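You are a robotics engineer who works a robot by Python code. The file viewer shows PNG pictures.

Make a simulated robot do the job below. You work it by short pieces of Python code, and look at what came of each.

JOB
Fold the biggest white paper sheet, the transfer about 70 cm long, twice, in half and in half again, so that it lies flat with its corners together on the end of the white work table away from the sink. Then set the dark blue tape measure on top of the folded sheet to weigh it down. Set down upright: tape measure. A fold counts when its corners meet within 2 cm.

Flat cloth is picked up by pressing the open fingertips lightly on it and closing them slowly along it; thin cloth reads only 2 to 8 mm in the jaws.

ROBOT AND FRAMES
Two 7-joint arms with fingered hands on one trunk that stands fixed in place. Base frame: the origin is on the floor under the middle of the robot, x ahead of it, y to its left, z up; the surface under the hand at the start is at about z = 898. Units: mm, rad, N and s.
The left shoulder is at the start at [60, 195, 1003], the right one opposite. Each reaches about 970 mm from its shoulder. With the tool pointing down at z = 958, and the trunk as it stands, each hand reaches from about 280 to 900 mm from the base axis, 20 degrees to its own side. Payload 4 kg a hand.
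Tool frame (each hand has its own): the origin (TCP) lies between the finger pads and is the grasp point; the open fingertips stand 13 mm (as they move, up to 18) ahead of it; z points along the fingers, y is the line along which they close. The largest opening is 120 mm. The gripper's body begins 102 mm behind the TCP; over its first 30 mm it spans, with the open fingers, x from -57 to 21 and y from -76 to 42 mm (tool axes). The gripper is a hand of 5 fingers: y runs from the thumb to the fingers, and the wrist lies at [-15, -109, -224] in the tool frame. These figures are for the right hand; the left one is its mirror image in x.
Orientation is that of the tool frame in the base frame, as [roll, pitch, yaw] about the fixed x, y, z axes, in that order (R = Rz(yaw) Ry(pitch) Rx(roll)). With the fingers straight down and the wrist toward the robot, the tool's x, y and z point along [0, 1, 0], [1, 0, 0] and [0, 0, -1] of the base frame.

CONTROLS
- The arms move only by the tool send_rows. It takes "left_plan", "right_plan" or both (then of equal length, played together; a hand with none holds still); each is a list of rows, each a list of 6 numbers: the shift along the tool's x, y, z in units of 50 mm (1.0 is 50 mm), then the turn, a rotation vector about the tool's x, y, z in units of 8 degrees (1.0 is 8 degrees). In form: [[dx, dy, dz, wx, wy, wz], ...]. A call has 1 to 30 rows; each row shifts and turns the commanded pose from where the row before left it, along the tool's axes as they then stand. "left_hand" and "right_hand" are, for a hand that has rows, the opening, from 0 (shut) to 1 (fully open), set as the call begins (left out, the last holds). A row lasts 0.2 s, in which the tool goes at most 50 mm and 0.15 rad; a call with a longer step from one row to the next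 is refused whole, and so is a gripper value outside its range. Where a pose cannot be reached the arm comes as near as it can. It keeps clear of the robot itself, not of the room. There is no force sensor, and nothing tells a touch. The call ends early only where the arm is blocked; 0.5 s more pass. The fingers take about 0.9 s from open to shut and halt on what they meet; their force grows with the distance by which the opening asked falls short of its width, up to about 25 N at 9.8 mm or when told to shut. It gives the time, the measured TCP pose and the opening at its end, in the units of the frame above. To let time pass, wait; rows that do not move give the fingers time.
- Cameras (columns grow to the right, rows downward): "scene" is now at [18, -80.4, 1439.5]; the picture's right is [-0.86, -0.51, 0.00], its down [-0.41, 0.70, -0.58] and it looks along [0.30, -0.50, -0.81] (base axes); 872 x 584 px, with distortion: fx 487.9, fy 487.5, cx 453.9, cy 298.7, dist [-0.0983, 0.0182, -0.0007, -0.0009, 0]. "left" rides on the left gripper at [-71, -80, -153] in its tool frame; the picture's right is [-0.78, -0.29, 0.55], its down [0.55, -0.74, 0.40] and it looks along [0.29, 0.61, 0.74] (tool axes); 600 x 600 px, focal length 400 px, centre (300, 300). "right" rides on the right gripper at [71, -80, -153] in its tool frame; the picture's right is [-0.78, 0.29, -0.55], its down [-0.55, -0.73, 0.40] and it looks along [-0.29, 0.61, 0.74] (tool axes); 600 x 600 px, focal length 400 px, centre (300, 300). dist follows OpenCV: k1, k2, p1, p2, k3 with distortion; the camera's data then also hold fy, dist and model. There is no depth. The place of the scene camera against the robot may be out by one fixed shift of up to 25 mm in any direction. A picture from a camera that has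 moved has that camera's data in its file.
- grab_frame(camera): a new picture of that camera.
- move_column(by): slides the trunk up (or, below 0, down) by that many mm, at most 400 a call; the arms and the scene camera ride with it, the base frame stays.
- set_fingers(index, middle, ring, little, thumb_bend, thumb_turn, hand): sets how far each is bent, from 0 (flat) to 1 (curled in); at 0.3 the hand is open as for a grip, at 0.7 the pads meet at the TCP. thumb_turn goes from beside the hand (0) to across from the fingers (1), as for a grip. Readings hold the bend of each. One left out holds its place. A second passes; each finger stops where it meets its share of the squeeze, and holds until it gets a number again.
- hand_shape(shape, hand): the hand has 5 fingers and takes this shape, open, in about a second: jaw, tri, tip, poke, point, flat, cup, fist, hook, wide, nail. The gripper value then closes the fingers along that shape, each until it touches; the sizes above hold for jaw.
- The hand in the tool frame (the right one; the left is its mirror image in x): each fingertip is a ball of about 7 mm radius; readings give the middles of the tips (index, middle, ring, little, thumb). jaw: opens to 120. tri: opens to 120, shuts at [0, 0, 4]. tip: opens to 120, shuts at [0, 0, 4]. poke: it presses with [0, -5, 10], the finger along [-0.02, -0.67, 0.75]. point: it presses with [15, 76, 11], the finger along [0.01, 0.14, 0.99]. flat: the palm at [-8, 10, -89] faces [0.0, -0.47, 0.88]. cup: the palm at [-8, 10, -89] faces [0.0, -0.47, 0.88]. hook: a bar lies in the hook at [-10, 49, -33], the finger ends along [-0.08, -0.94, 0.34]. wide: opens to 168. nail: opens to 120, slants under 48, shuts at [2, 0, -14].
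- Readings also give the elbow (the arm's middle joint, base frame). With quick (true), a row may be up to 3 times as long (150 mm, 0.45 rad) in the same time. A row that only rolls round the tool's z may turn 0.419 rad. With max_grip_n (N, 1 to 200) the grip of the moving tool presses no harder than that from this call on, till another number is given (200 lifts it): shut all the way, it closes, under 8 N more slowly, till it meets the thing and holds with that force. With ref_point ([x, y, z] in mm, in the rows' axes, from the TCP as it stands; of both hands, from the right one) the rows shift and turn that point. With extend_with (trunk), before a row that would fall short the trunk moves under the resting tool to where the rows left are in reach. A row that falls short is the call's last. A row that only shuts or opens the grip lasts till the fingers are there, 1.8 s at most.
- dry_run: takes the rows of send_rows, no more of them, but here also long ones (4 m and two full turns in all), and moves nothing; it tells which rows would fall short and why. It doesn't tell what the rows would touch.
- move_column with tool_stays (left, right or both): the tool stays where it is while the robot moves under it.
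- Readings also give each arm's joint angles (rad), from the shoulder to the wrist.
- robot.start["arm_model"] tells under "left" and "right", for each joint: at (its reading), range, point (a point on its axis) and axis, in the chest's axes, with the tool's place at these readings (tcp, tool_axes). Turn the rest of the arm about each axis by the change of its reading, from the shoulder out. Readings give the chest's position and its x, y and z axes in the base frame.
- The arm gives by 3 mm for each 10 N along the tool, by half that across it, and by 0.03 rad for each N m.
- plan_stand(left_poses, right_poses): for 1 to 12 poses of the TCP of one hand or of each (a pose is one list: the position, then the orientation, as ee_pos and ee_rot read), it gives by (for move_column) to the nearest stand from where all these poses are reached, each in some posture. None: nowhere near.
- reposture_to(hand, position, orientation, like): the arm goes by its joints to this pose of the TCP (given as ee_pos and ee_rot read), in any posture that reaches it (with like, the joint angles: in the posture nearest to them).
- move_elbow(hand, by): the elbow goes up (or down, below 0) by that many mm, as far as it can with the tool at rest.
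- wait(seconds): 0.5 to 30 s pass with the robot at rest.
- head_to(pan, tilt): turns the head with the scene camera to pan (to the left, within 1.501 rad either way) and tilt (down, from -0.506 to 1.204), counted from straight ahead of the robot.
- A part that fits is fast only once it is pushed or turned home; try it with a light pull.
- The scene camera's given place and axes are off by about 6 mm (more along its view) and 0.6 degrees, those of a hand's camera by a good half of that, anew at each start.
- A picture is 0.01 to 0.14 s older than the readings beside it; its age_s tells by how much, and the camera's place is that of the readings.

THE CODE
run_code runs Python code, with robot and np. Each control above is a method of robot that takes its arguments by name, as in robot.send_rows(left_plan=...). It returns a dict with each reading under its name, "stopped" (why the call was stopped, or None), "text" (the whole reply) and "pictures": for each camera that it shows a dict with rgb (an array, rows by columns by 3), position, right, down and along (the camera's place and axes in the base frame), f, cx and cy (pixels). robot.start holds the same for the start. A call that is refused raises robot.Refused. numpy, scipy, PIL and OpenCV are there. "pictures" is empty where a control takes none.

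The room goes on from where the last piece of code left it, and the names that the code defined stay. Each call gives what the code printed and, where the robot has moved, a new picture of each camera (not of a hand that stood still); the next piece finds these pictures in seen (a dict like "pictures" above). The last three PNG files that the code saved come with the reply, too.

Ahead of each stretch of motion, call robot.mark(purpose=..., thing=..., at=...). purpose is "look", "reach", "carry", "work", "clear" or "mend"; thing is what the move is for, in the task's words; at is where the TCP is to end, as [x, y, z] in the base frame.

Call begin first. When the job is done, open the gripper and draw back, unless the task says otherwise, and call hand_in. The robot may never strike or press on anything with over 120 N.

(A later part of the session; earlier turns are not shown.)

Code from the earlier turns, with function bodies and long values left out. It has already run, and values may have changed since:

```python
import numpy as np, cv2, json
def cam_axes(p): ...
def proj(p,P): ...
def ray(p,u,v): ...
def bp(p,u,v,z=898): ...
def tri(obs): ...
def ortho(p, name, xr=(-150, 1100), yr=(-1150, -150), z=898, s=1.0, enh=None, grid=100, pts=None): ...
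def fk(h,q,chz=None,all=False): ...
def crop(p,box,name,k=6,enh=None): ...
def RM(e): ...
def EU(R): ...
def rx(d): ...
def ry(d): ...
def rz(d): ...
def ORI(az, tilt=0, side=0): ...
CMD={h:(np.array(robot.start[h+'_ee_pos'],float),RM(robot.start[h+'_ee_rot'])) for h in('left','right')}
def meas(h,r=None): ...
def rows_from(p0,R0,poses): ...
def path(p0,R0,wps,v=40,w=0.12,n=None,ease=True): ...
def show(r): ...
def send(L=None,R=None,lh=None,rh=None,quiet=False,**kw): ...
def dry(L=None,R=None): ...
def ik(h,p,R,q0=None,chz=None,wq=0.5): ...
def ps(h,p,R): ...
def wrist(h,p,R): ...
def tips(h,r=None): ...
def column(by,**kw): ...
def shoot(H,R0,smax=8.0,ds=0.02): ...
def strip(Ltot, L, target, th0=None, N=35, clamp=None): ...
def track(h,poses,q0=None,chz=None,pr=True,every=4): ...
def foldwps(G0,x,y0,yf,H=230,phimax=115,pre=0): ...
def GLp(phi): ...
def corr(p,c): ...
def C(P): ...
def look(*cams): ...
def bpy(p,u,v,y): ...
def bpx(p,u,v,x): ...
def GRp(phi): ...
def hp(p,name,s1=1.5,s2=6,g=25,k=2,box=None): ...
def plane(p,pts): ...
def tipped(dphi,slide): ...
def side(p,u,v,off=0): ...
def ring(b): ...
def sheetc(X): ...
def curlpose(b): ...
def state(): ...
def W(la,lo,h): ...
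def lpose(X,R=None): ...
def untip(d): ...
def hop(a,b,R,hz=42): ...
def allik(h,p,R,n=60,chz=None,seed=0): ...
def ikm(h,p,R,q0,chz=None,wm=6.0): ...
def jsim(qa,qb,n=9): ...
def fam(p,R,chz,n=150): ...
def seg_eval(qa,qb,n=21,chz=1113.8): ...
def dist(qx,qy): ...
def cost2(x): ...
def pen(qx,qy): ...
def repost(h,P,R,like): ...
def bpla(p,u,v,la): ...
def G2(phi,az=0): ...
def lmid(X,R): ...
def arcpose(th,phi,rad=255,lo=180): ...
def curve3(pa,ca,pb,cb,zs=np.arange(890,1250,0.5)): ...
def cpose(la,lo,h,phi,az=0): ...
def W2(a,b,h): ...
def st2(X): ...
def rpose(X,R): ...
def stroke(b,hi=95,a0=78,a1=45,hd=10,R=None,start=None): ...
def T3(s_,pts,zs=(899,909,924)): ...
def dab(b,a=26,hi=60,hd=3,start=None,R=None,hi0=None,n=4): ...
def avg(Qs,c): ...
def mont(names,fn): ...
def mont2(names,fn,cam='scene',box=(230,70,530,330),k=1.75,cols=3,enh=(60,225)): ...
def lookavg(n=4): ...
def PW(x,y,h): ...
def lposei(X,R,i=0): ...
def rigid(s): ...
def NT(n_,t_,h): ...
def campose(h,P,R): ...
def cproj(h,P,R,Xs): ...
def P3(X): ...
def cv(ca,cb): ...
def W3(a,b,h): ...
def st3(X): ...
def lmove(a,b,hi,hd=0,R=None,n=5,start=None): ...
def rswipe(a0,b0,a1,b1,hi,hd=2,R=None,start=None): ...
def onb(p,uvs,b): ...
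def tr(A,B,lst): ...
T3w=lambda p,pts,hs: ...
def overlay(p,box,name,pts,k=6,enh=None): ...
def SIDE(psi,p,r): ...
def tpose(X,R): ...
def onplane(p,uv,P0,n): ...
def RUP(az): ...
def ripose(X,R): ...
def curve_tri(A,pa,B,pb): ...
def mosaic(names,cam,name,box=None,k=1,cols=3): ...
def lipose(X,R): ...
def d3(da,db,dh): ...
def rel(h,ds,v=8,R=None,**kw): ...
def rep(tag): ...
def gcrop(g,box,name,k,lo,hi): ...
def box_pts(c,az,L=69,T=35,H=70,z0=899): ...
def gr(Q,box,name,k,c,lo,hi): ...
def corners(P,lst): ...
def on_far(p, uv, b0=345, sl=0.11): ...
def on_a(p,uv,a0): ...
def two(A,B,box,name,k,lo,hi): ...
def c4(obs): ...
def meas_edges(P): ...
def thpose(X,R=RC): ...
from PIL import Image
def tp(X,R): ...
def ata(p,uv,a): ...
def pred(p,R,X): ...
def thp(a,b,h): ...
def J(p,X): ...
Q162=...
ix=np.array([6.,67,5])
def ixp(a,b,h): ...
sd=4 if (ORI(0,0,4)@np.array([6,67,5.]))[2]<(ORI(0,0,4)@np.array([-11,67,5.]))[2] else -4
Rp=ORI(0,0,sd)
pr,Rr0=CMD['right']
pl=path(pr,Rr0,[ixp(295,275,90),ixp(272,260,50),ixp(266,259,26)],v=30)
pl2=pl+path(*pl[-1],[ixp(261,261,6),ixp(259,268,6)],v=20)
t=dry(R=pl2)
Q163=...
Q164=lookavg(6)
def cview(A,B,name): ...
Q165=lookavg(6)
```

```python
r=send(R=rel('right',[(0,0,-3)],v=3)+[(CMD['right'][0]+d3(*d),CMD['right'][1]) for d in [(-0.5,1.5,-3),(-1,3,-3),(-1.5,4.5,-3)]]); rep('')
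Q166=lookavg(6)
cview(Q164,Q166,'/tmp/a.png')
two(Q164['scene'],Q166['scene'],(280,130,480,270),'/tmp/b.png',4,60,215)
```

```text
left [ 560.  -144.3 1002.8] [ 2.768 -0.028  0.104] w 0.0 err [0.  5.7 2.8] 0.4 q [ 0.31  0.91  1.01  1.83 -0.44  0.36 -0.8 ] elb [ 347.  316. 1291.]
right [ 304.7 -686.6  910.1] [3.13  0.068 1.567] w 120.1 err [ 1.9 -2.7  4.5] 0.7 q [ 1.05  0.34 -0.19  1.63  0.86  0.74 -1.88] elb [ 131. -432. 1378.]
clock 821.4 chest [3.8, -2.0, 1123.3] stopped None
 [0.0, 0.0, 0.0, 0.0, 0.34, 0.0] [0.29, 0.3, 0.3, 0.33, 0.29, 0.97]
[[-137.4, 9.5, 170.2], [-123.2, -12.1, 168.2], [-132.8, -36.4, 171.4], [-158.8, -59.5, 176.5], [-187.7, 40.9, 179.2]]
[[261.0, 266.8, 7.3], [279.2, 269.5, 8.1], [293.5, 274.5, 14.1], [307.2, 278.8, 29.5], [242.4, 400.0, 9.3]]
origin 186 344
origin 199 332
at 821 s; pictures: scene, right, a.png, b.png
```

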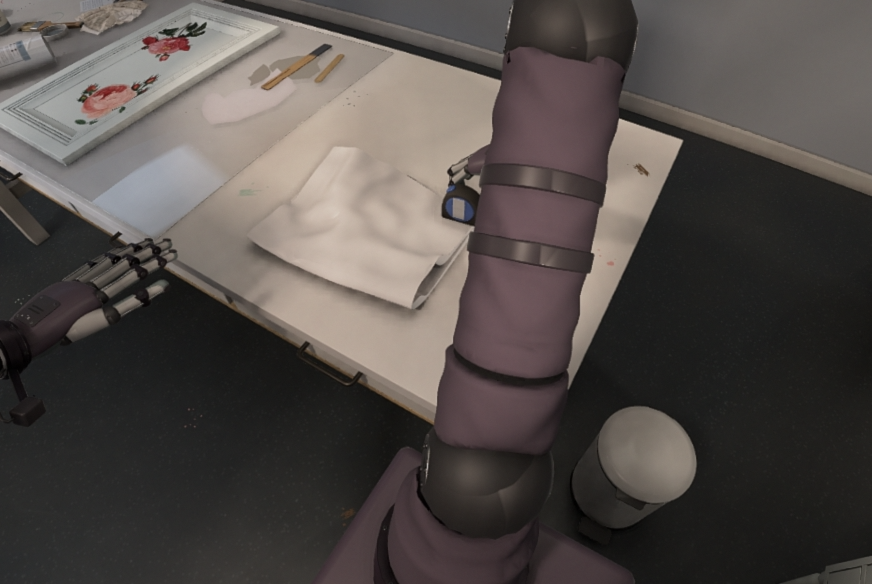

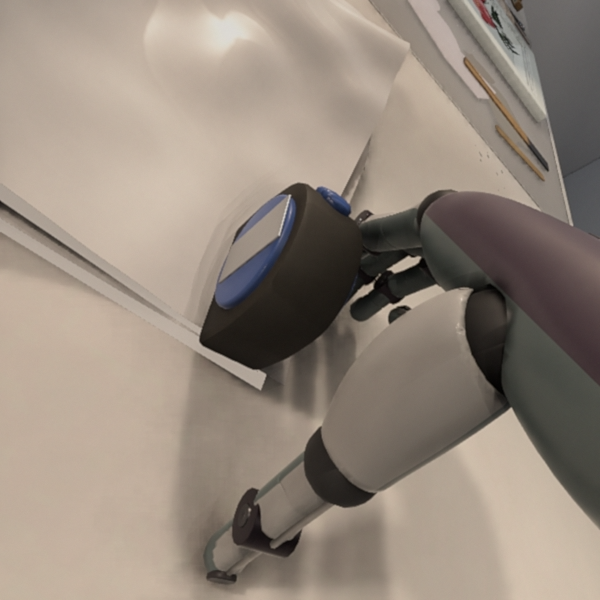

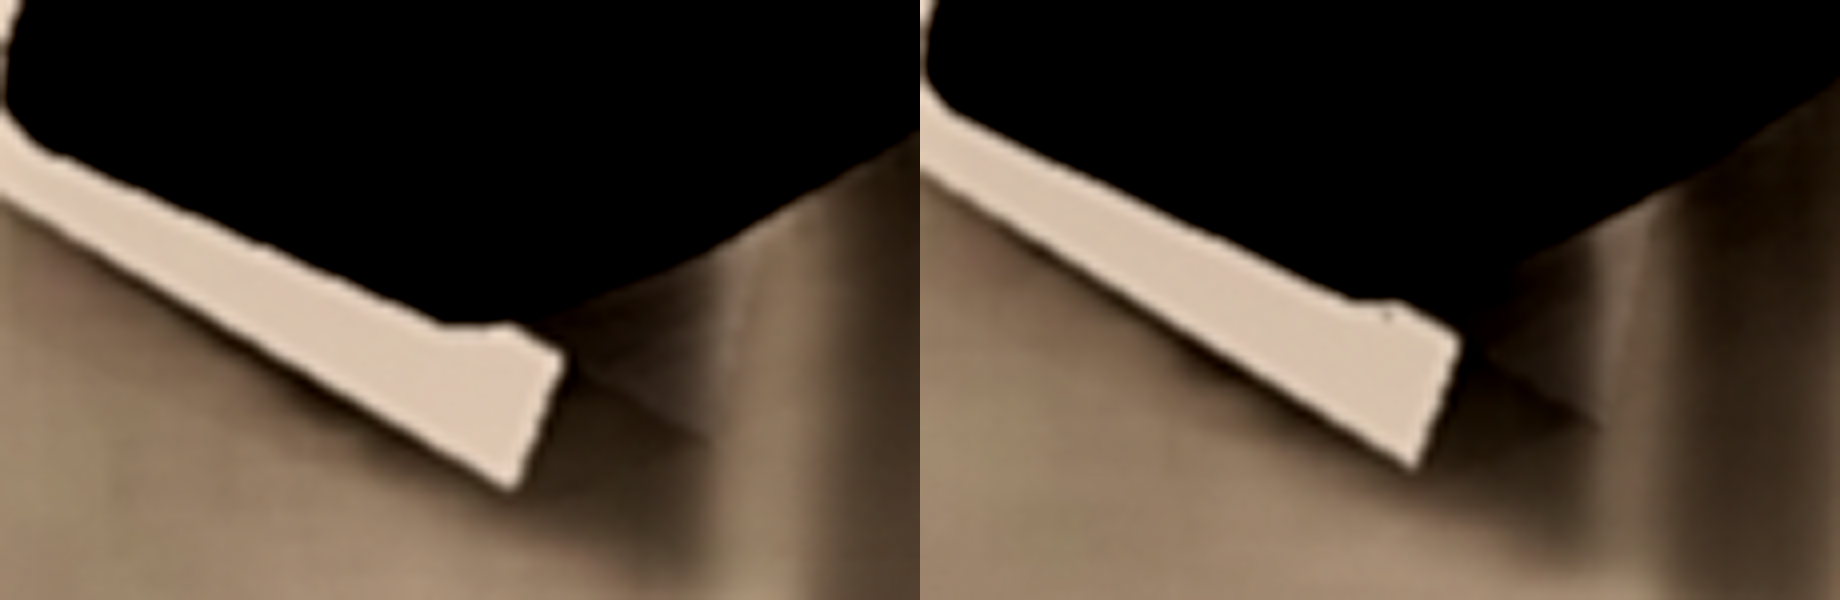

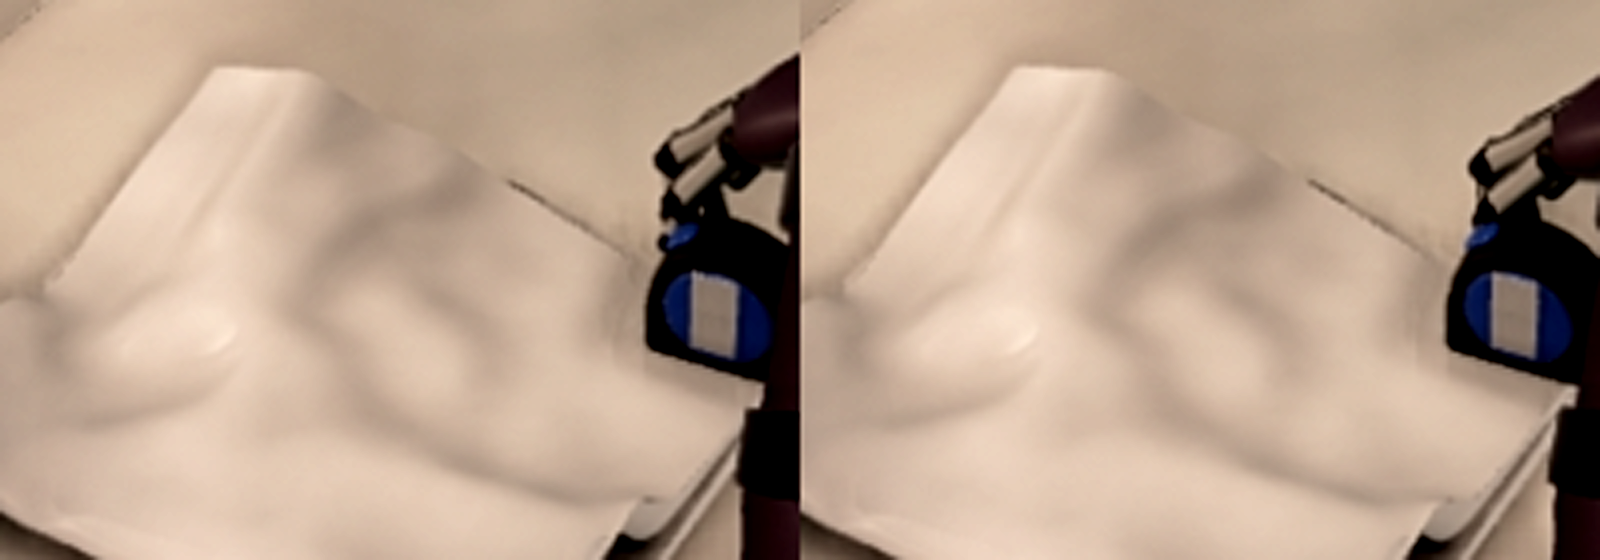

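```python
r=send(R=[(CMD['right'][0]+d3(*d),CMD['right'][1]) for d in [(-0.3,1.5,0),(-0.7,3.3,0),(-1,5,0)]]); rep('')
Q167=lookavg(6)
cview(Q164,Q167,'/tmp/a.png')
two(Q164['scene'],Q167['scene'],(280,130,480,270),'/tmp/b.png',4,60,215)
```

```text
left [ 560.  -144.2 1002.9] [ 2.768 -0.028  0.104] w 0.0 err [0.  5.8 2.9] 0.4 q [ 0.31  0.91  1.01  1.83 -0.44  0.36 -0.8 ] elb [ 347.  316. 1291.]
right [ 301.6 -687.5  908.4] [3.126 0.073 1.57 ] w 120.1 err [ 3.9 -3.7  2.8] 0.9 q [ 1.06  0.34 -0.19  1.63  0.87  0.74 -1.89] elb [ 128. -432. 1378.]
clock 822.7 chest [3.8, -1.9, 1123.3] stopped None
 [0.0, 0.0, 0.0, 0.0, 0.34, 0.0] [0.3, 0.3, 0.3, 0.33, 0.29, 0.97]
[[-137.5, 9.5, 170.3], [-123.3, -12.2, 168.3], [-132.9, -36.4, 171.5], [-158.9, -59.6, 176.6], [-187.8, 40.9, 179.3]]
[[260.6, 271.6, 5.2], [277.8, 273.5, 6.4], [293.6, 277.5, 12.8], [307.3, 281.9, 28.2], [243.0, 403.3, 7.3]]
origin 186 344
origin 199 328
at 823 s; pictures: scene, right, a.png, b.png
```

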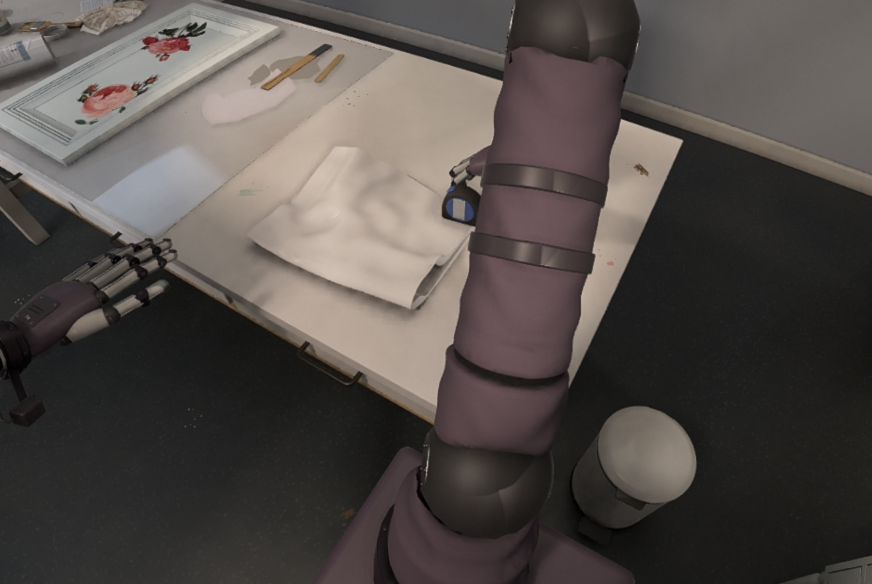

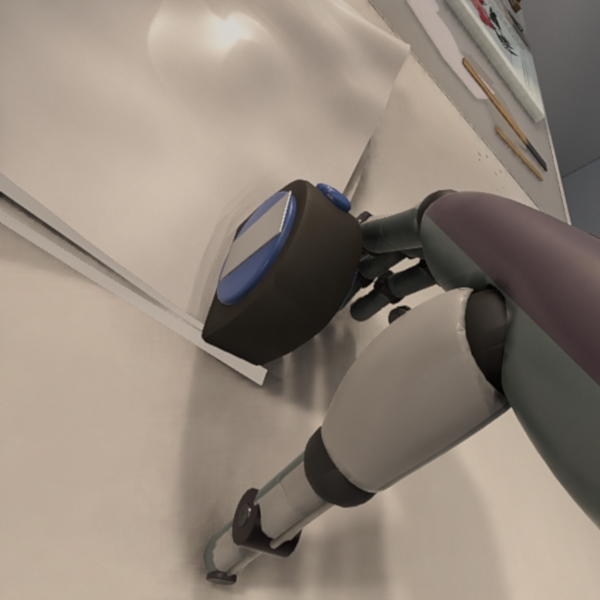

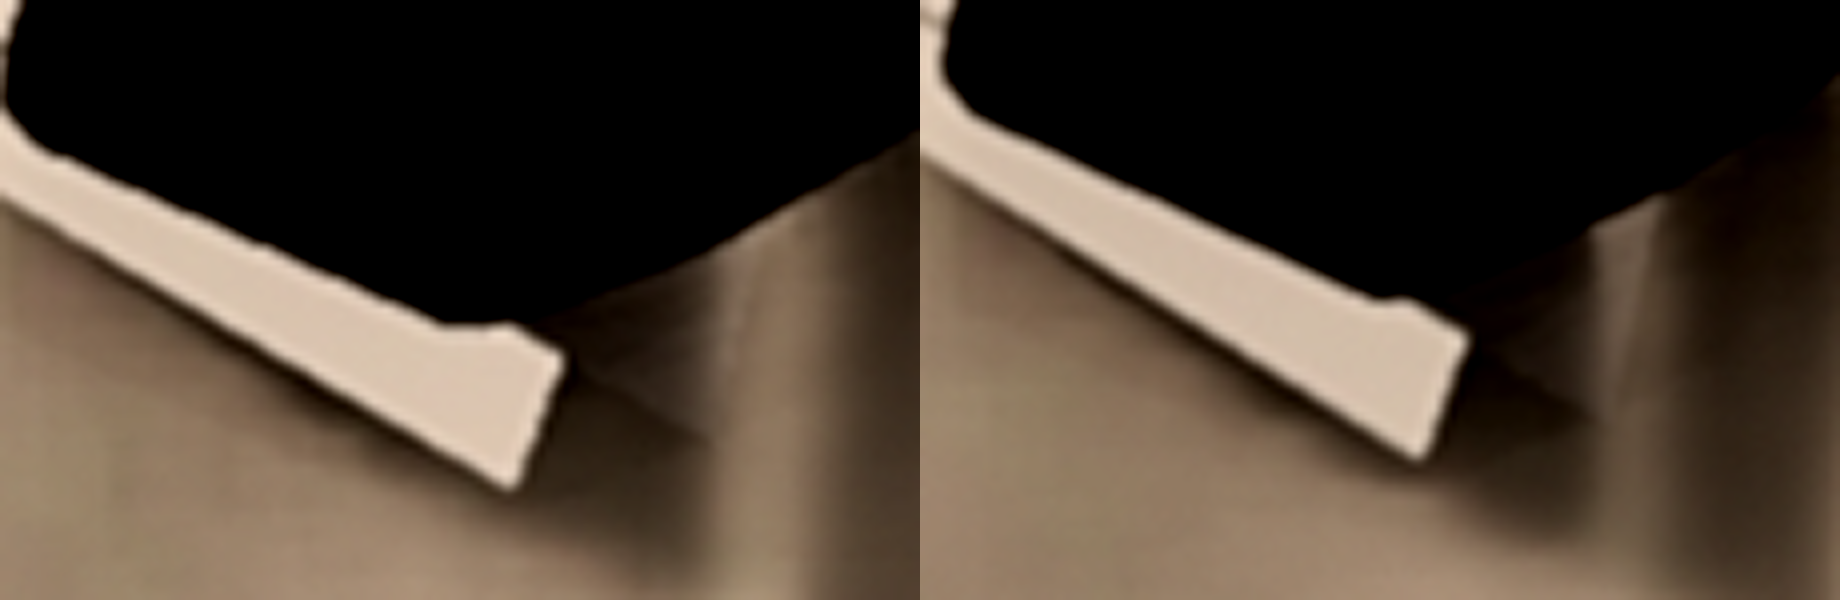

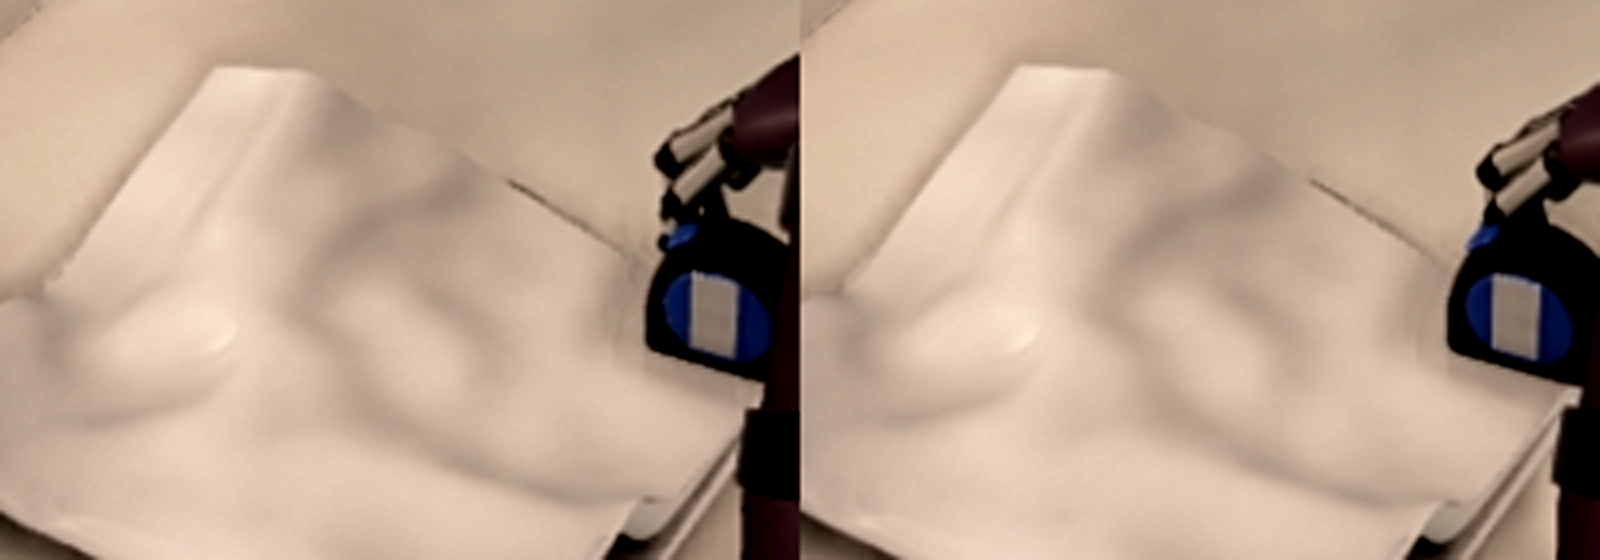

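```python
pr,Rr0=CMD['right']
Rp=ORI(0,-1.5,-4)
print([(Rp@np.array(v,float))[2].round(1) for v in ([6,67,5],[-11,67,5],[0,-67,1])])
if (Rp@np.array([0,-67,1.]))[2]-(Rp@np.array([6,67,5.]))[2]<5: Rp=ORI(0,1.5,-4)
print([(Rp@np.array(v,float))[2].round(1) for v in ([6,67,5],[-11,67,5],[0,-67,1])])
print('cmd index now',np.round(st3(pr+Rr0@ix),1))
pl=path(pr,Rr0,[(pr+d3(1,-3,12),Rr0),ixp(263,246,17),ixp(262.5,243,2)],v=8)
st_=[ixp(262.5-4.0*t,243+31*t,2) for t in np.linspace(0,1,16)[1:]]
t=dry(R=pl+st_); print(len(pl),t[:30])
robot.mark(purpose='work',thing='white paper sheet',at=st_[-1][0].tolist())
r=send(R=pl+st_[:8]); rep('')
Q168=lookavg(6)
cview(Q164,Q168,'/tmp/a.png')
two(Q164['scene'],Q168['scene'],(280,130,480,270),'/tmp/b.png',4,60,215)
```

```text
[np.float64(-7.2), np.float64(-6.0), np.float64(0.8)]
[np.float64(-7.2), np.float64(-6.0), np.float64(0.8)]
cmd index now [256.5 274.    1.2]
8 every row is in reach
right fi
left [ 560.  -144.2 1002.9] [ 2.768 -0.028  0.104] w 0.0 err [0.  5.8 2.9] 0.4 q [ 0.31  0.91  1.01  1.83 -0.44  0.36 -0.8 ] elb [ 347.  316. 1291.]
right [ 315.9 -687.3  910.1] [-3.13   0.07   1.569] w 120.1 err [ 3.1 -2.2  1.9] 0.9 q [ 1.01  0.35 -0.19  1.61  0.81  0.72 -1.81] elb [ 137. -432. 1378.]
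clock 827.2 chest [3.8, -1.9, 1123.3] stopped None
 [0.0, 0.0, 0.0, 0.0, 0.34, 0.0] [0.3, 0.3, 0.3, 0.33, 0.29, 0.97]
[[-137.5, 9.5, 170.3], [-123.3, -12.2, 168.3], [-132.9, -36.4, 171.5], [-158.9, -59.6, 176.6], [-187.8, 40.9, 179.3]]
[[264.0, 256.4, 5.6], [280.2, 259.4, 6.4], [296.1, 263.5, 12.6], [309.9, 267.5, 28.0], [245.0, 389.2, 10.9]]
origin 186 344
origin 186 352
at 827 s; pictures: scene, right, a.png, b.png
```

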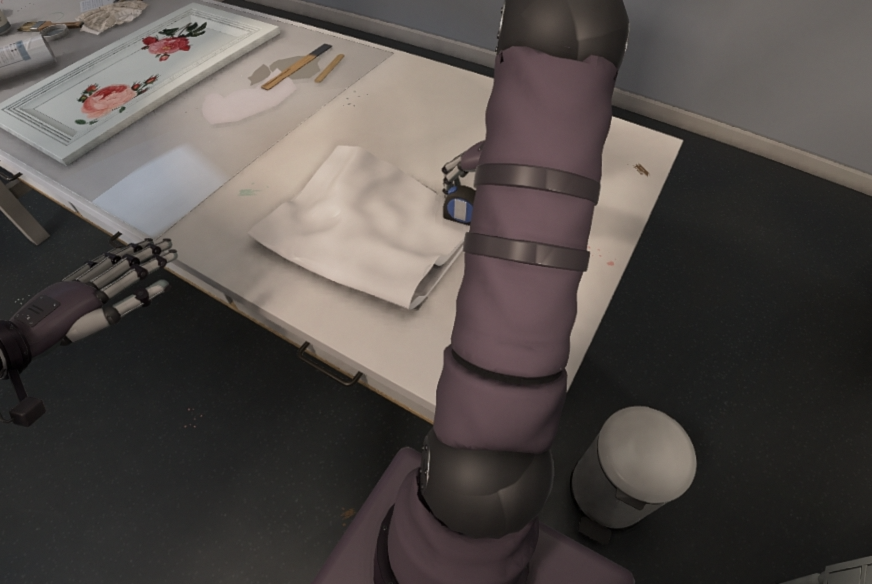

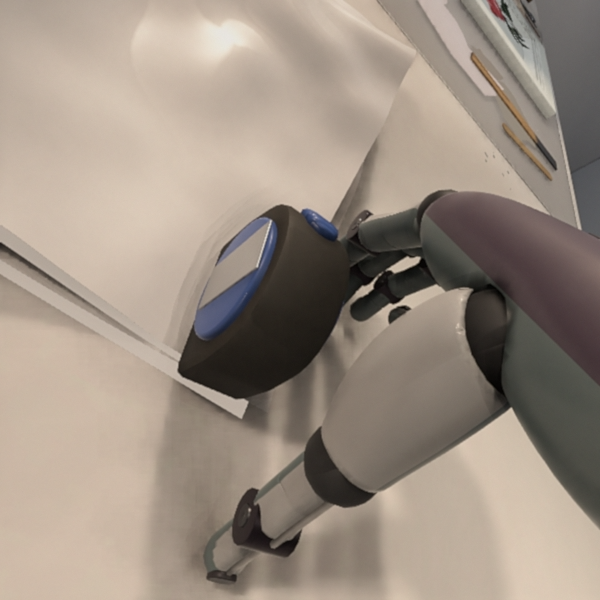

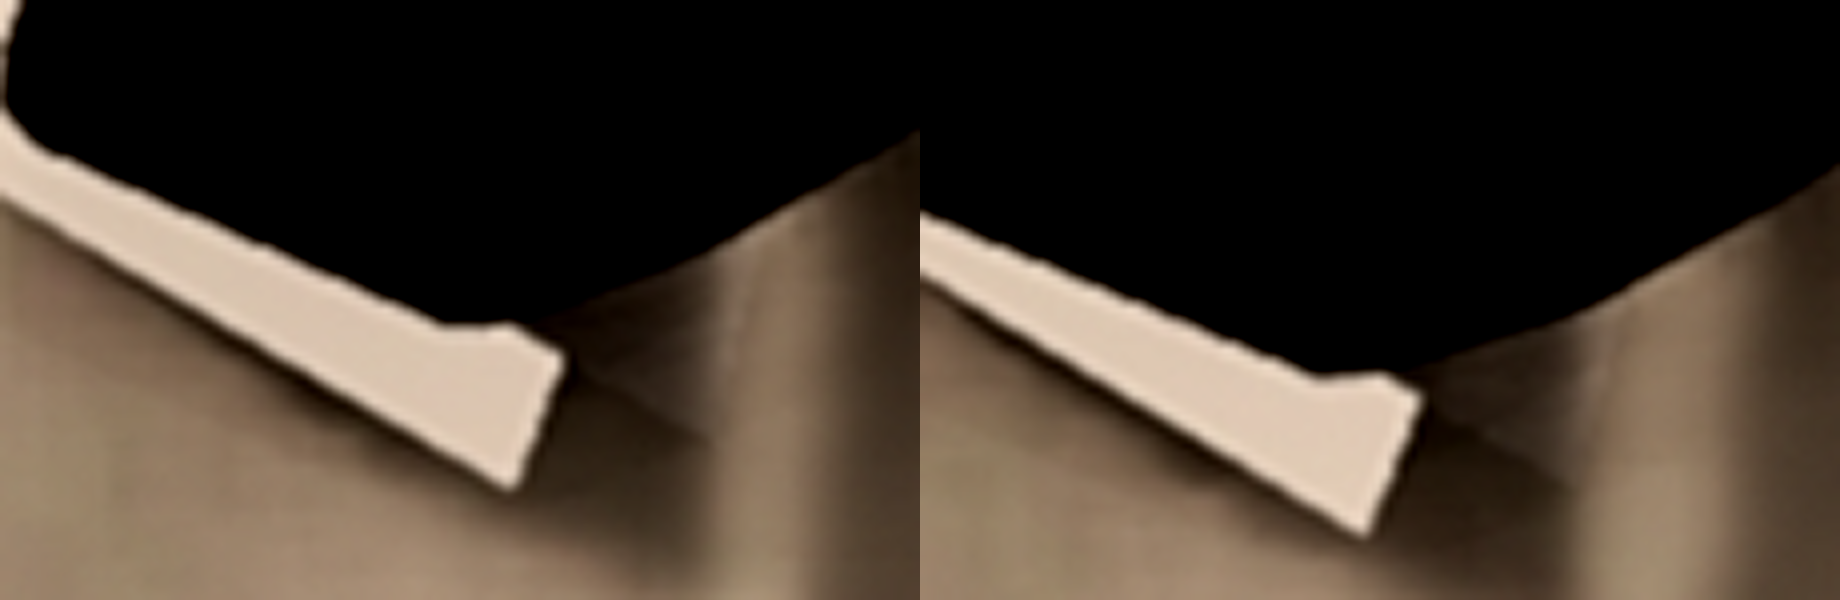

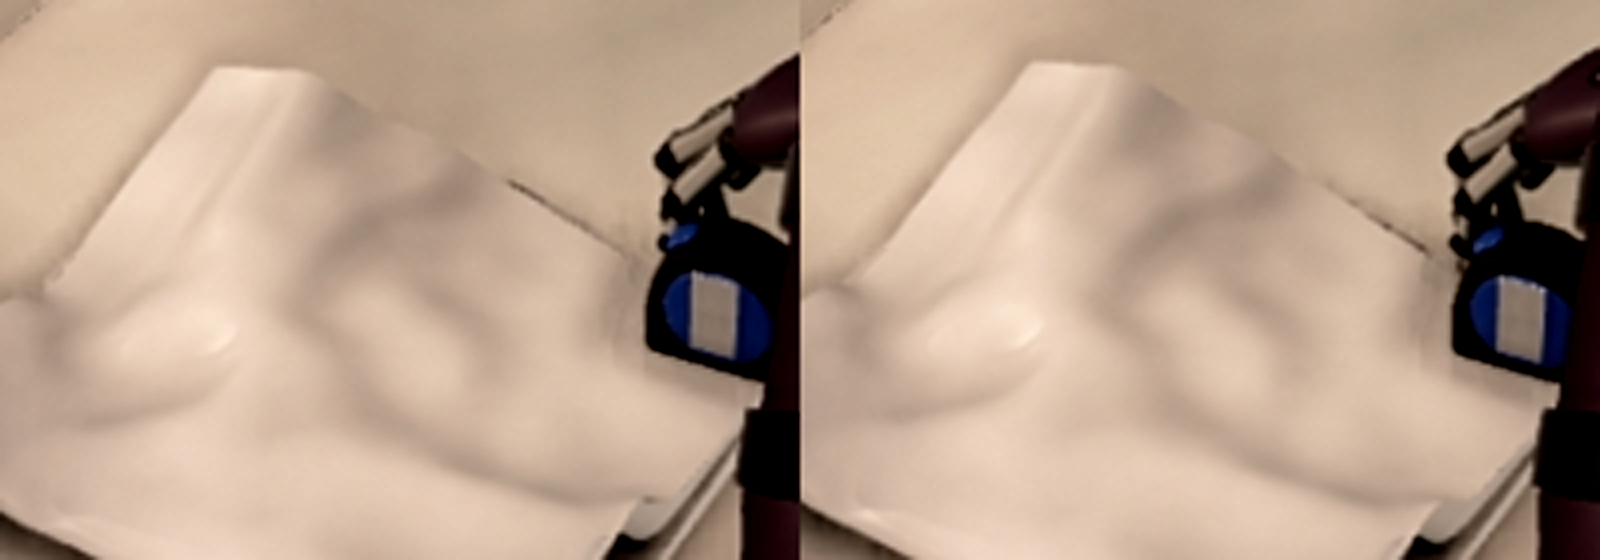

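```python
pr,Rr0=CMD['right']
endR=(W3(365,440,135),ORI(0))
pl=[(pr+d3(1.5,-1.5,5),Rr0),(pr+d3(3,-2,13),Rr0)]
pl+=path(pl[-1][0],Rr0,[(pr+d3(14,-2,45),Rr0),(pr+d3(50,25,95),ORI(0,0,-2)),endR],v=32)
robot.mark(purpose='clear',thing='white paper sheet',at=endR[0].tolist())
r=send(R=pl); rep('')
Q169=lookavg(10)
two(Q162['right'],Q169['right'],(222,12,262,62),'/tmp/a.png',18,60,225)
two(Q162['right'],Q169['right'],(45,205,115,265),'/tmp/b.png',11,110,215)
```

```text
left [ 560.1 -144.3 1002.9] [ 2.768 -0.028  0.104] w 0.0 err [0.1 5.7 2.9] 0.4 q [ 0.31  0.91  1.01  1.83 -0.44  0.36 -0.8 ] elb [ 347.  316. 1291.]
right [ 220.1 -816.9 1033.6] [-3.141e+00  2.000e-03  1.572e+00] w 119.5 err [ 0.  -3.  -0.4] 0.1 q [ 1.26  0.51 -0.23  0.92  0.73  1.34 -1.59] elb [ 115. -478. 1330.]
clock 829.8 chest [2.1, -2.4, 1125.0] stopped None
 [0.0, 0.0, 0.0, 0.0, 0.34, 0.0] [0.3, 0.3, 0.3, 0.33, 0.29, 0.97]
[[-137.4, 9.4, 170.3], [-123.2, -12.2, 168.3], [-132.8, -36.5, 171.5], [-158.8, -59.6, 176.6], [-187.6, 40.8, 179.3]]
[[372.9, 373.8, 129.6], [390.5, 376.2, 130.8], [407.0, 380.2, 134.9], [421.7, 384.5, 149.3], [356.2, 506.0, 133.6]]
at 830 s; pictures: scene, right, a.png, b.png
```

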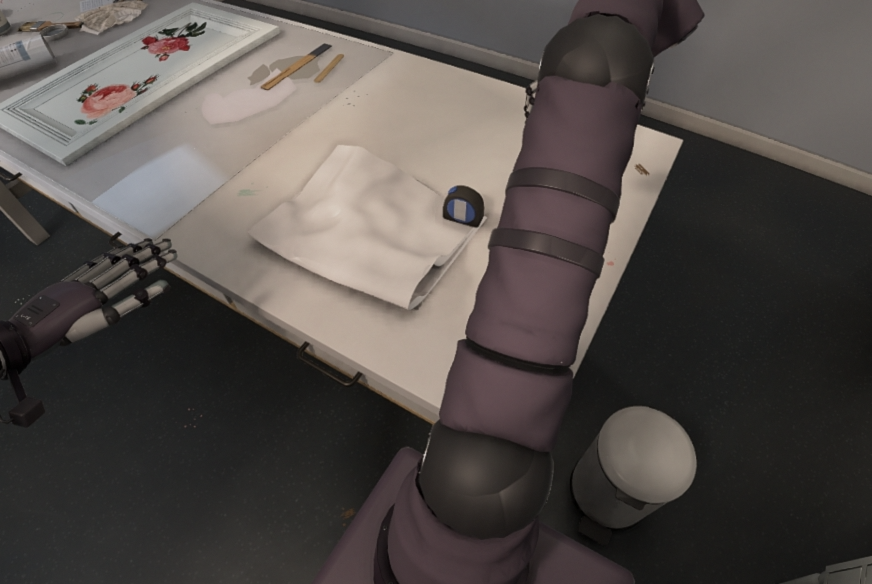

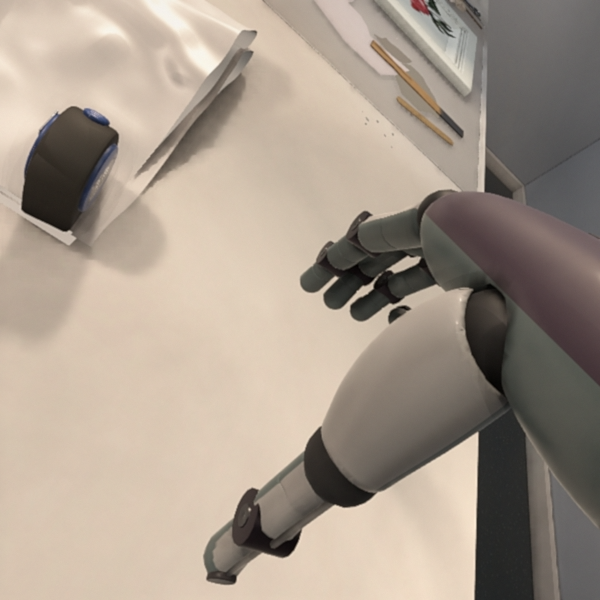

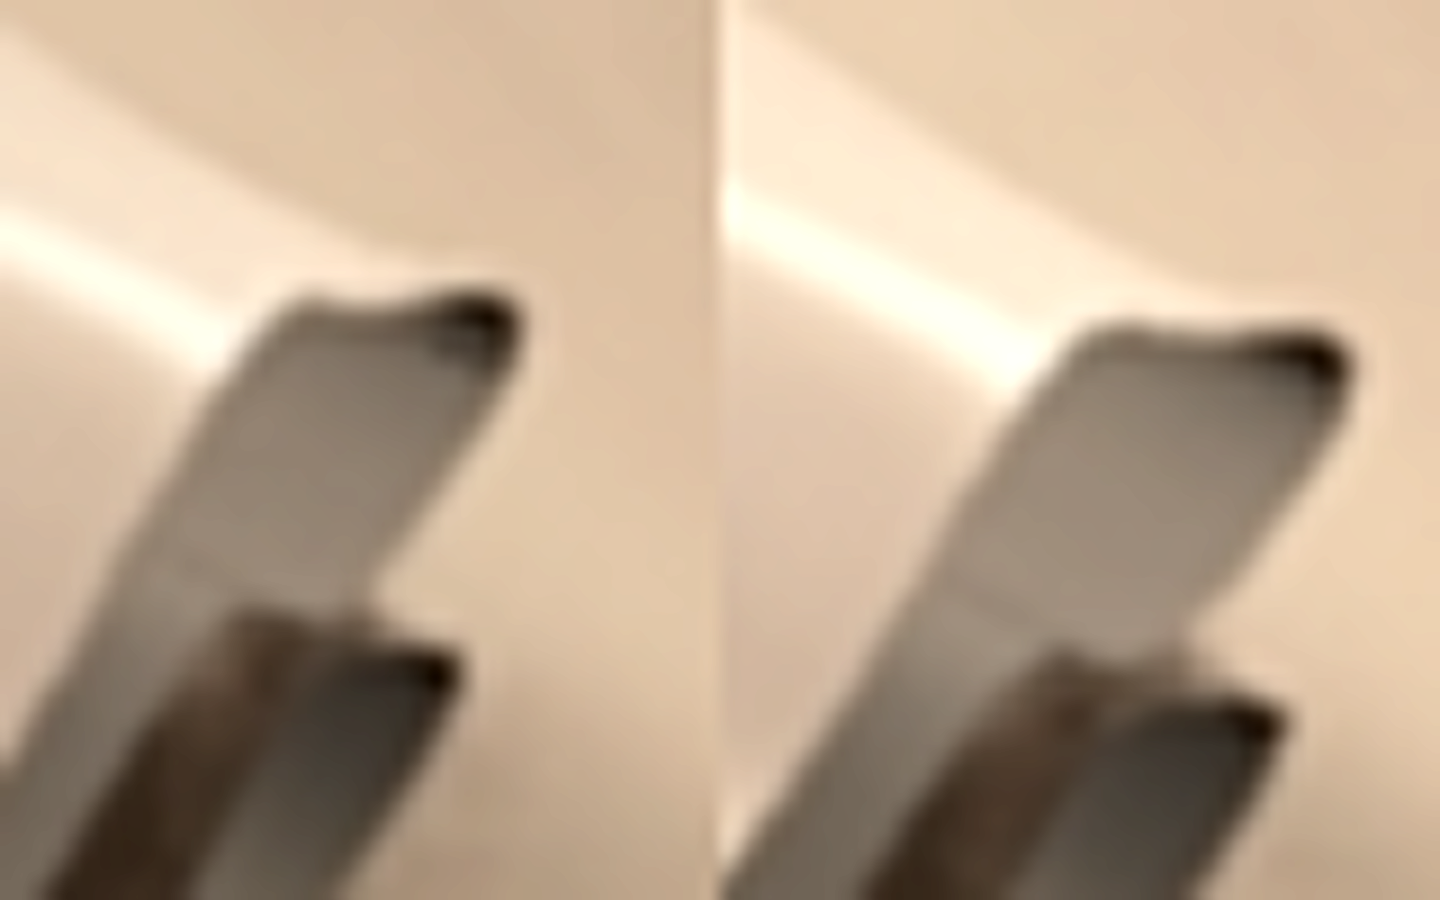

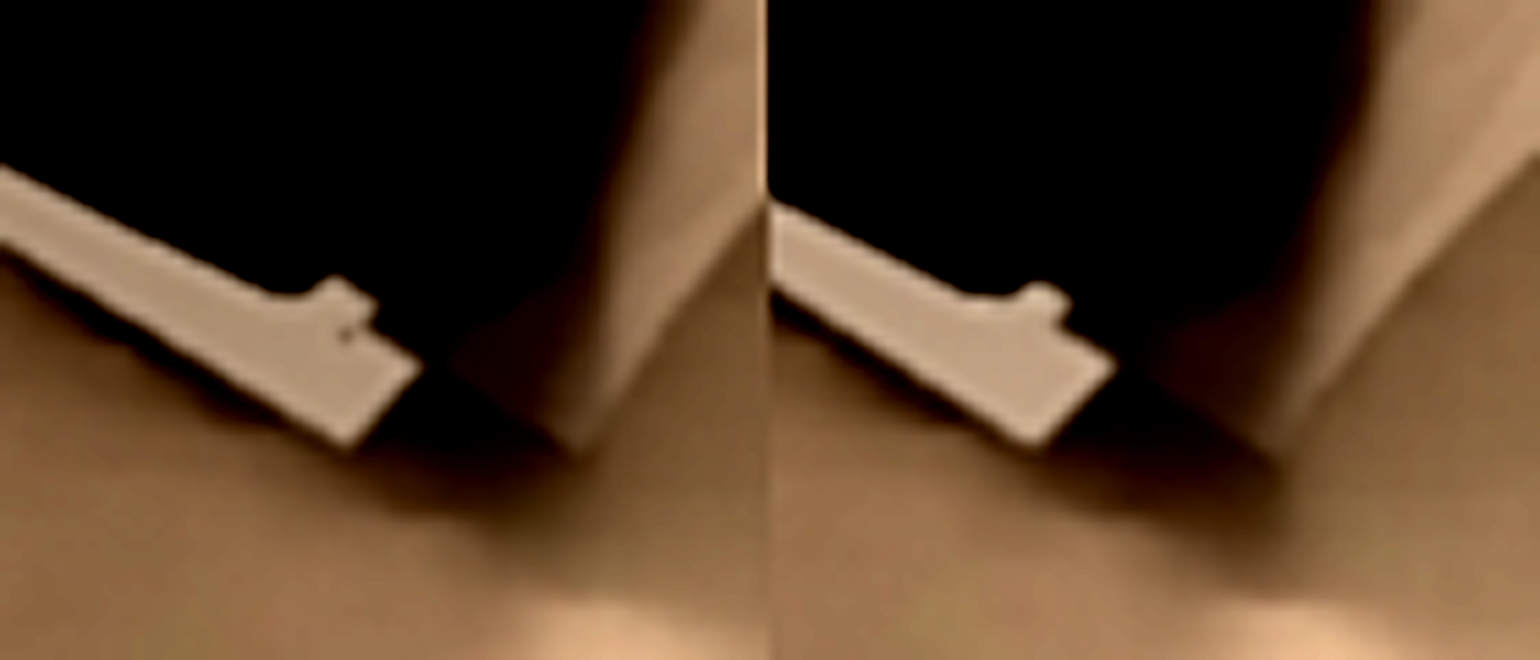

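```python
Q=Q169
tr(Q['right'],Q['scene'],[('top tip',(257.2,32.5),(337,146)),('ridge',(243,30),(359,146.5))])
pr,Rr0=CMD['right']
Rp=ORI(-78,0.5); ix=np.array([5.,25,5])
def ixp(a,b,h): return (W3(a,b,h)-Rp@ix,Rp)
pl=path(pr,Rr0,[(W3(325,300,150),ORI(-36)),(ixp(268,160,115)[0],ORI(-70,0.5)),ixp(256,128,72)],v=42,w=0.11)
sk=path(*pl[-1],[ixp(257,112,46),ixp(260,90,39),ixp(263,62,37)],v=9)
t=dry(R=pl+sk); print(len(pl),len(sk),t)
if 'every row' in t:
    robot.mark(purpose='reach',thing='white paper sheet',at=pl[-1][0].tolist())
    r=send(R=pl,rh=0.3); rep('')
    Q170=lookavg(4)
```

```text
top tip [293.8   2.8  40. ] [[-0.8, 0.6], [-0.1, -0.6]]
ridge [279.6  63.9  63.4] [[-0.5, 0.4], [-0.1, -0.3]]
14 11 every row is in reach
right fingertips at the last pose, as now bent (base frame): [[585.0, -691.0, 937.0], [568.0, -694.0, 938.0], [552.0, -698.0, 942.0], [536.0, -698.0, 957.0], [551.0, -561.0, 939.0]]
left [ 560.2 -144.3 1002.8] [ 2.768 -0.028  0.104] w 0.0 err [0.2 5.7 2.8] 0.4 q [ 0.31  0.91  1.01  1.83 -0.44  0.36 -0.8 ] elb [ 345.  318. 1293.]
right [ 499.7 -630.   974.8] [3.134e+00 2.000e-03 2.100e-01] w 35.9 err [ 1.4 -1.1 -1. ] 0.1 q [-0.31  0.84 -1.26  1.69  0.14  0.37  0.74] elb [ 324. -229. 1356.]
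clock 833.7 chest [2.1, -0.9, 1124.4] stopped None
 [0.0, 0.0, 0.0, 0.0, 0.34, 0.0] [0.58, 0.58, 0.58, 0.58, 0.58, 1.0]
[[-137.4, 9.3, 170.2], [-123.2, -12.3, 168.2], [-132.8, -36.6, 171.4], [-158.7, -59.7, 176.5], [-187.6, 40.7, 179.2]]
[[257.6, 125.1, 71.4], [257.8, 142.9, 72.6], [258.7, 158.8, 75.5], [262.3, 174.2, 91.1], [206.4, 133.7, 71.7]]
at 834 s; pictures: scene, right
```

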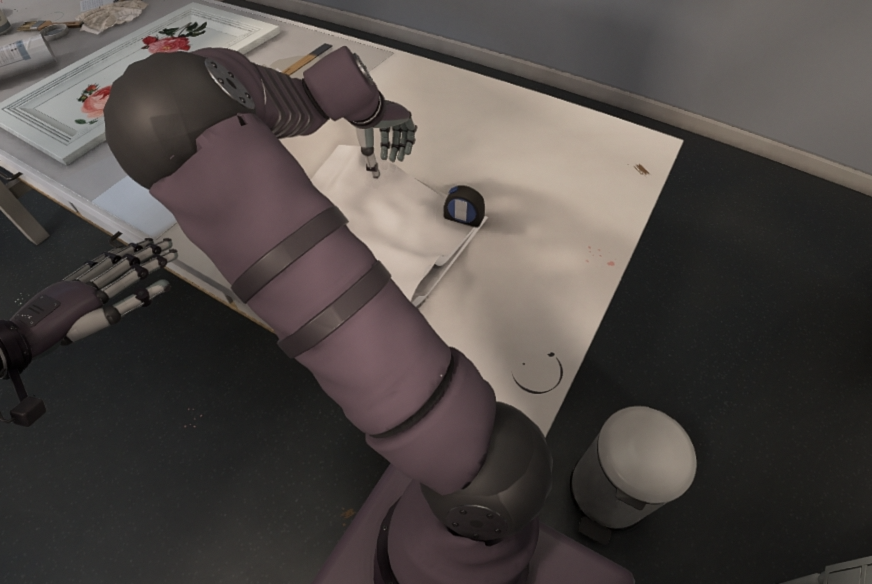

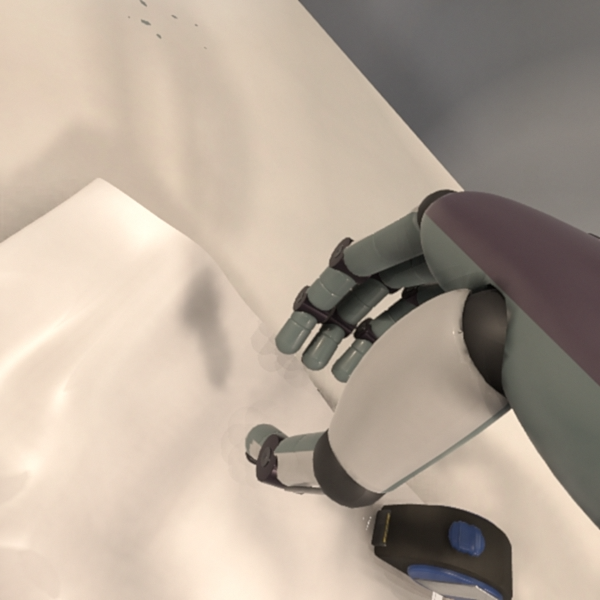

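```python
sk=path(*CMD['right'],[ixp(258,116,47),ixp(262,94,39),ixp(266,66,37)],v=9)
robot.mark(purpose='work',thing='white paper sheet',at=sk[-1][0].tolist())
r=send(R=sk); rep('')
Q171=lookavg(4)
two(Q170['left'],Q171['left'],(280,100,420,230),'/tmp/a.png',6,120,225)
```

```text
left [ 560.1 -144.4 1002.8] [ 2.768 -0.028  0.104] w 0.0 err [0.1 5.6 2.8] 0.4 q [ 0.31  0.91  1.01  1.83 -0.44  0.36 -0.8 ] elb [ 345.  318. 1294.]
right [ 562.1 -630.2  940.9] [3.134e+00 2.000e-03 2.110e-01] w 35.9 err [ 1.  -2.2  0.1] 0.2 q [-0.2   0.98 -1.17  1.48  0.15  0.44  0.83] elb [ 362. -231. 1306.]
clock 836.3 chest [2.2, -0.9, 1124.4] stopped None
 [0.0, 0.0, 0.0, 0.0, 0.34, 0.0] [0.58, 0.58, 0.58, 0.58, 0.58, 1.0]
[[-137.3, 9.4, 170.2], [-123.1, -12.2, 168.2], [-132.7, -36.5, 171.4], [-158.7, -59.6, 176.5], [-187.5, 40.8, 179.2]]
[[268.6, 63.7, 37.5], [268.8, 81.5, 38.7], [269.8, 97.3, 41.6], [273.3, 112.8, 57.2], [217.5, 72.3, 37.8]]
at 836 s; pictures: scene, right, a.png
```

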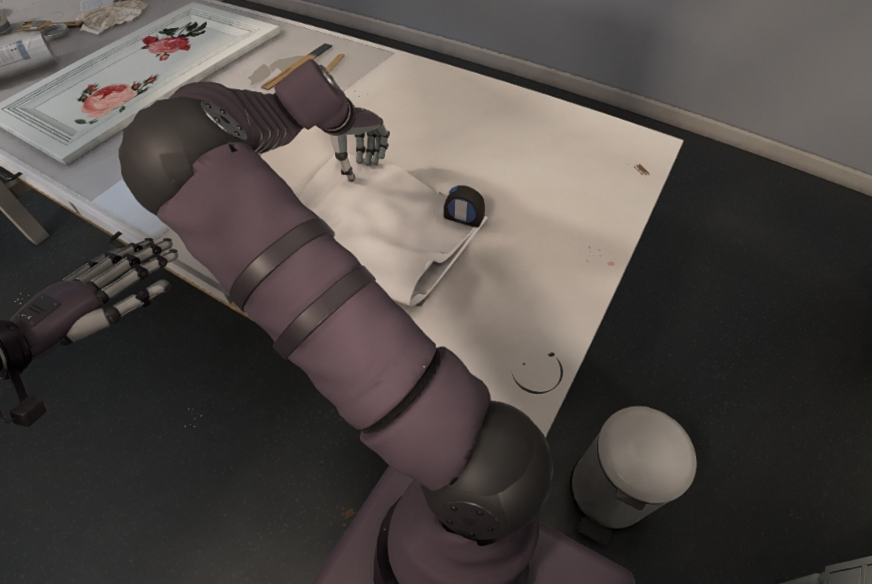

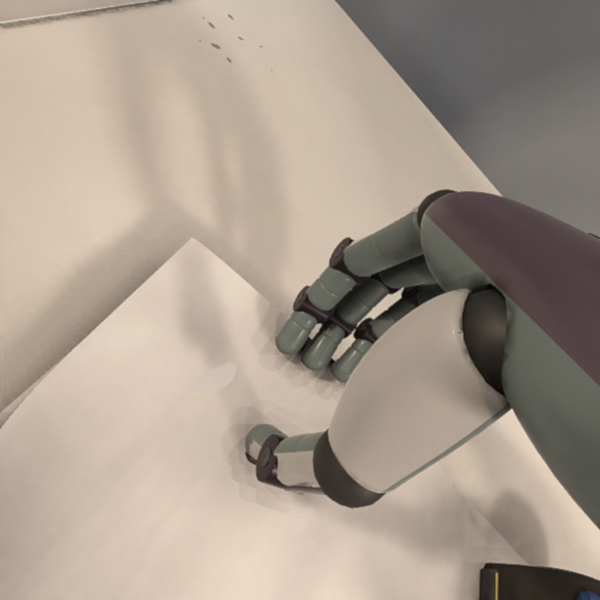

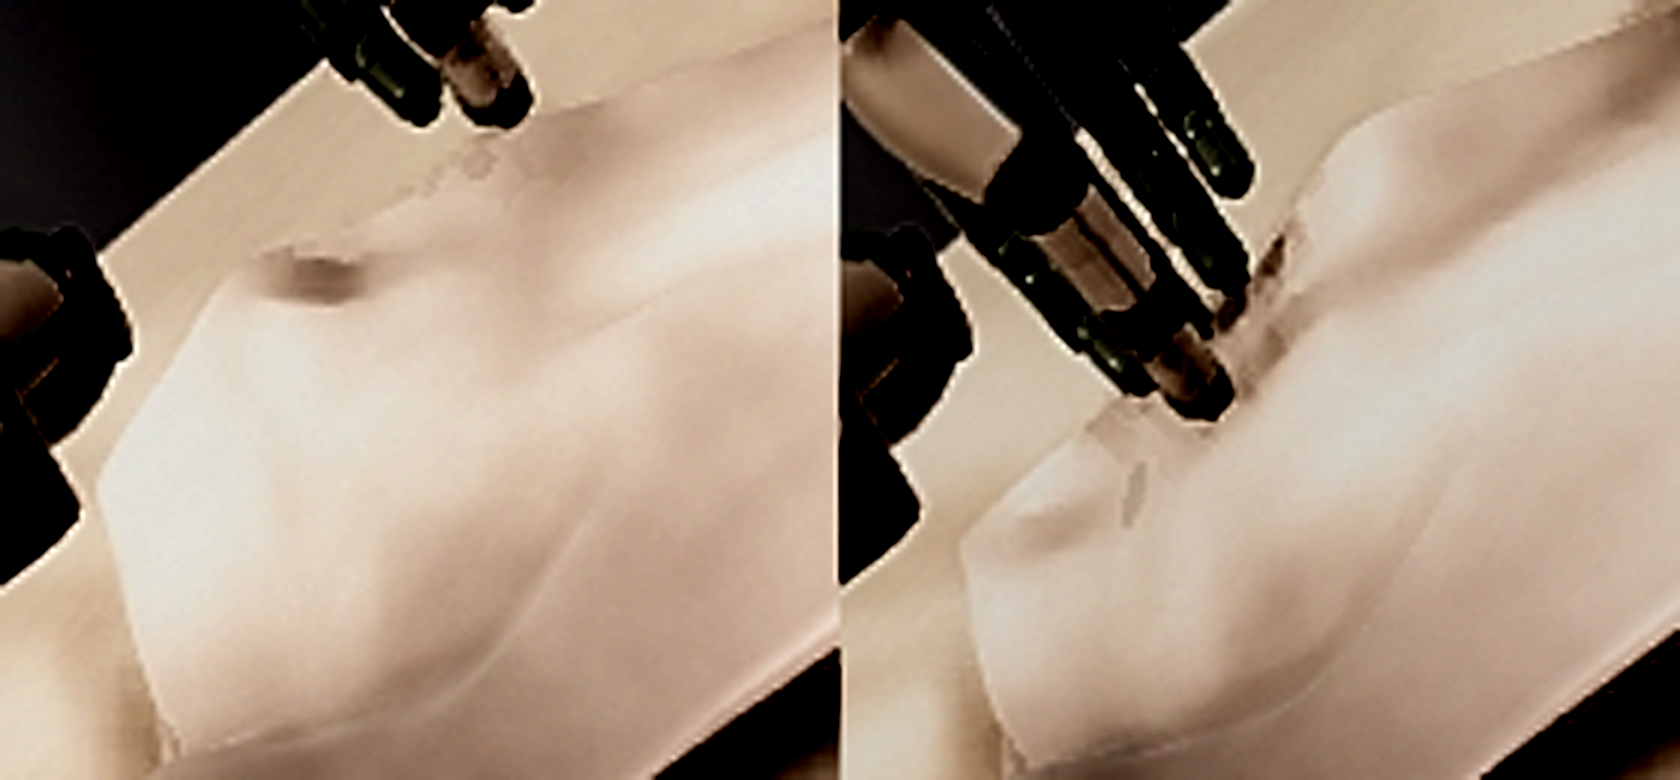

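```python
sk=path(*CMD['right'],[ixp(267,52,50),ixp(268,25,78),ixp(270,8,82)],v=11)
robot.mark(purpose='clear',thing='white paper sheet',at=sk[-1][0].tolist())
r=send(R=sk); rep('')
Q172=lookavg(8)
two(Q170['left'],Q172['left'],(280,100,420,230),'/tmp/a.png',6,120,225)
def tipview(q,name,X=W3(295,3,32)):
    u,v=np.array(proj(q['right'],X)).ravel()[:2]; u=int(round(u)); v=int(round(v))
    box=(u-22,v-20,u+22,v+24); im=q['right']['rgb'][box[1]:box[3],box[0]:box[2]]
    crop(q['right'],box,name,k=18,enh=(np.percentile(im,8),np.percentile(im,99.5)+3))
    print(J(q['right'],X).round(2), 'old gap would show as',(J(q['right'],X)@np.array([-6.2,-4.3,19.2])).round(1))
tipview(Q172,'/tmp/b.png')
```

```text
left [ 560.2 -144.4 1002.8] [ 2.768 -0.028  0.104] w 0.0 err [0.2 5.6 2.8] 0.4 q [ 0.31  0.91  1.01  1.83 -0.44  0.35 -0.8 ] elb [ 345.  318. 1294.]
right [ 618.6 -624.5  986.9] [3.134e+00 2.000e-03 2.100e-01] w 35.9 err [-0.3 -2.7  1.1] 0.1 q [-0.17  1.   -1.15  1.24  0.11  0.64  0.89] elb [ 367. -242. 1298.]
clock 838.3 chest [2.4, -0.9, 1124.4] stopped None
 [0.0, 0.0, 0.0, 0.0, 0.34, 0.0] [0.58, 0.58, 0.58, 0.58, 0.58, 1.0]
[[-137.3, 9.3, 170.2], [-123.1, -12.3, 168.2], [-132.7, -36.6, 171.4], [-158.6, -59.7, 176.5], [-187.5, 40.7, 179.2]]
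[[272.8, 7.1, 83.5], [273.0, 24.9, 84.7], [274.0, 40.7, 87.6], [277.5, 56.2, 103.2], [221.7, 15.7, 83.8]]
[[ 0.61  1.29  0.75]
 [-1.23  0.88 -0.54]] old gap would show as [ 5.2 -6.6]
at 838 s; pictures: scene, right, a.png, b.png
```

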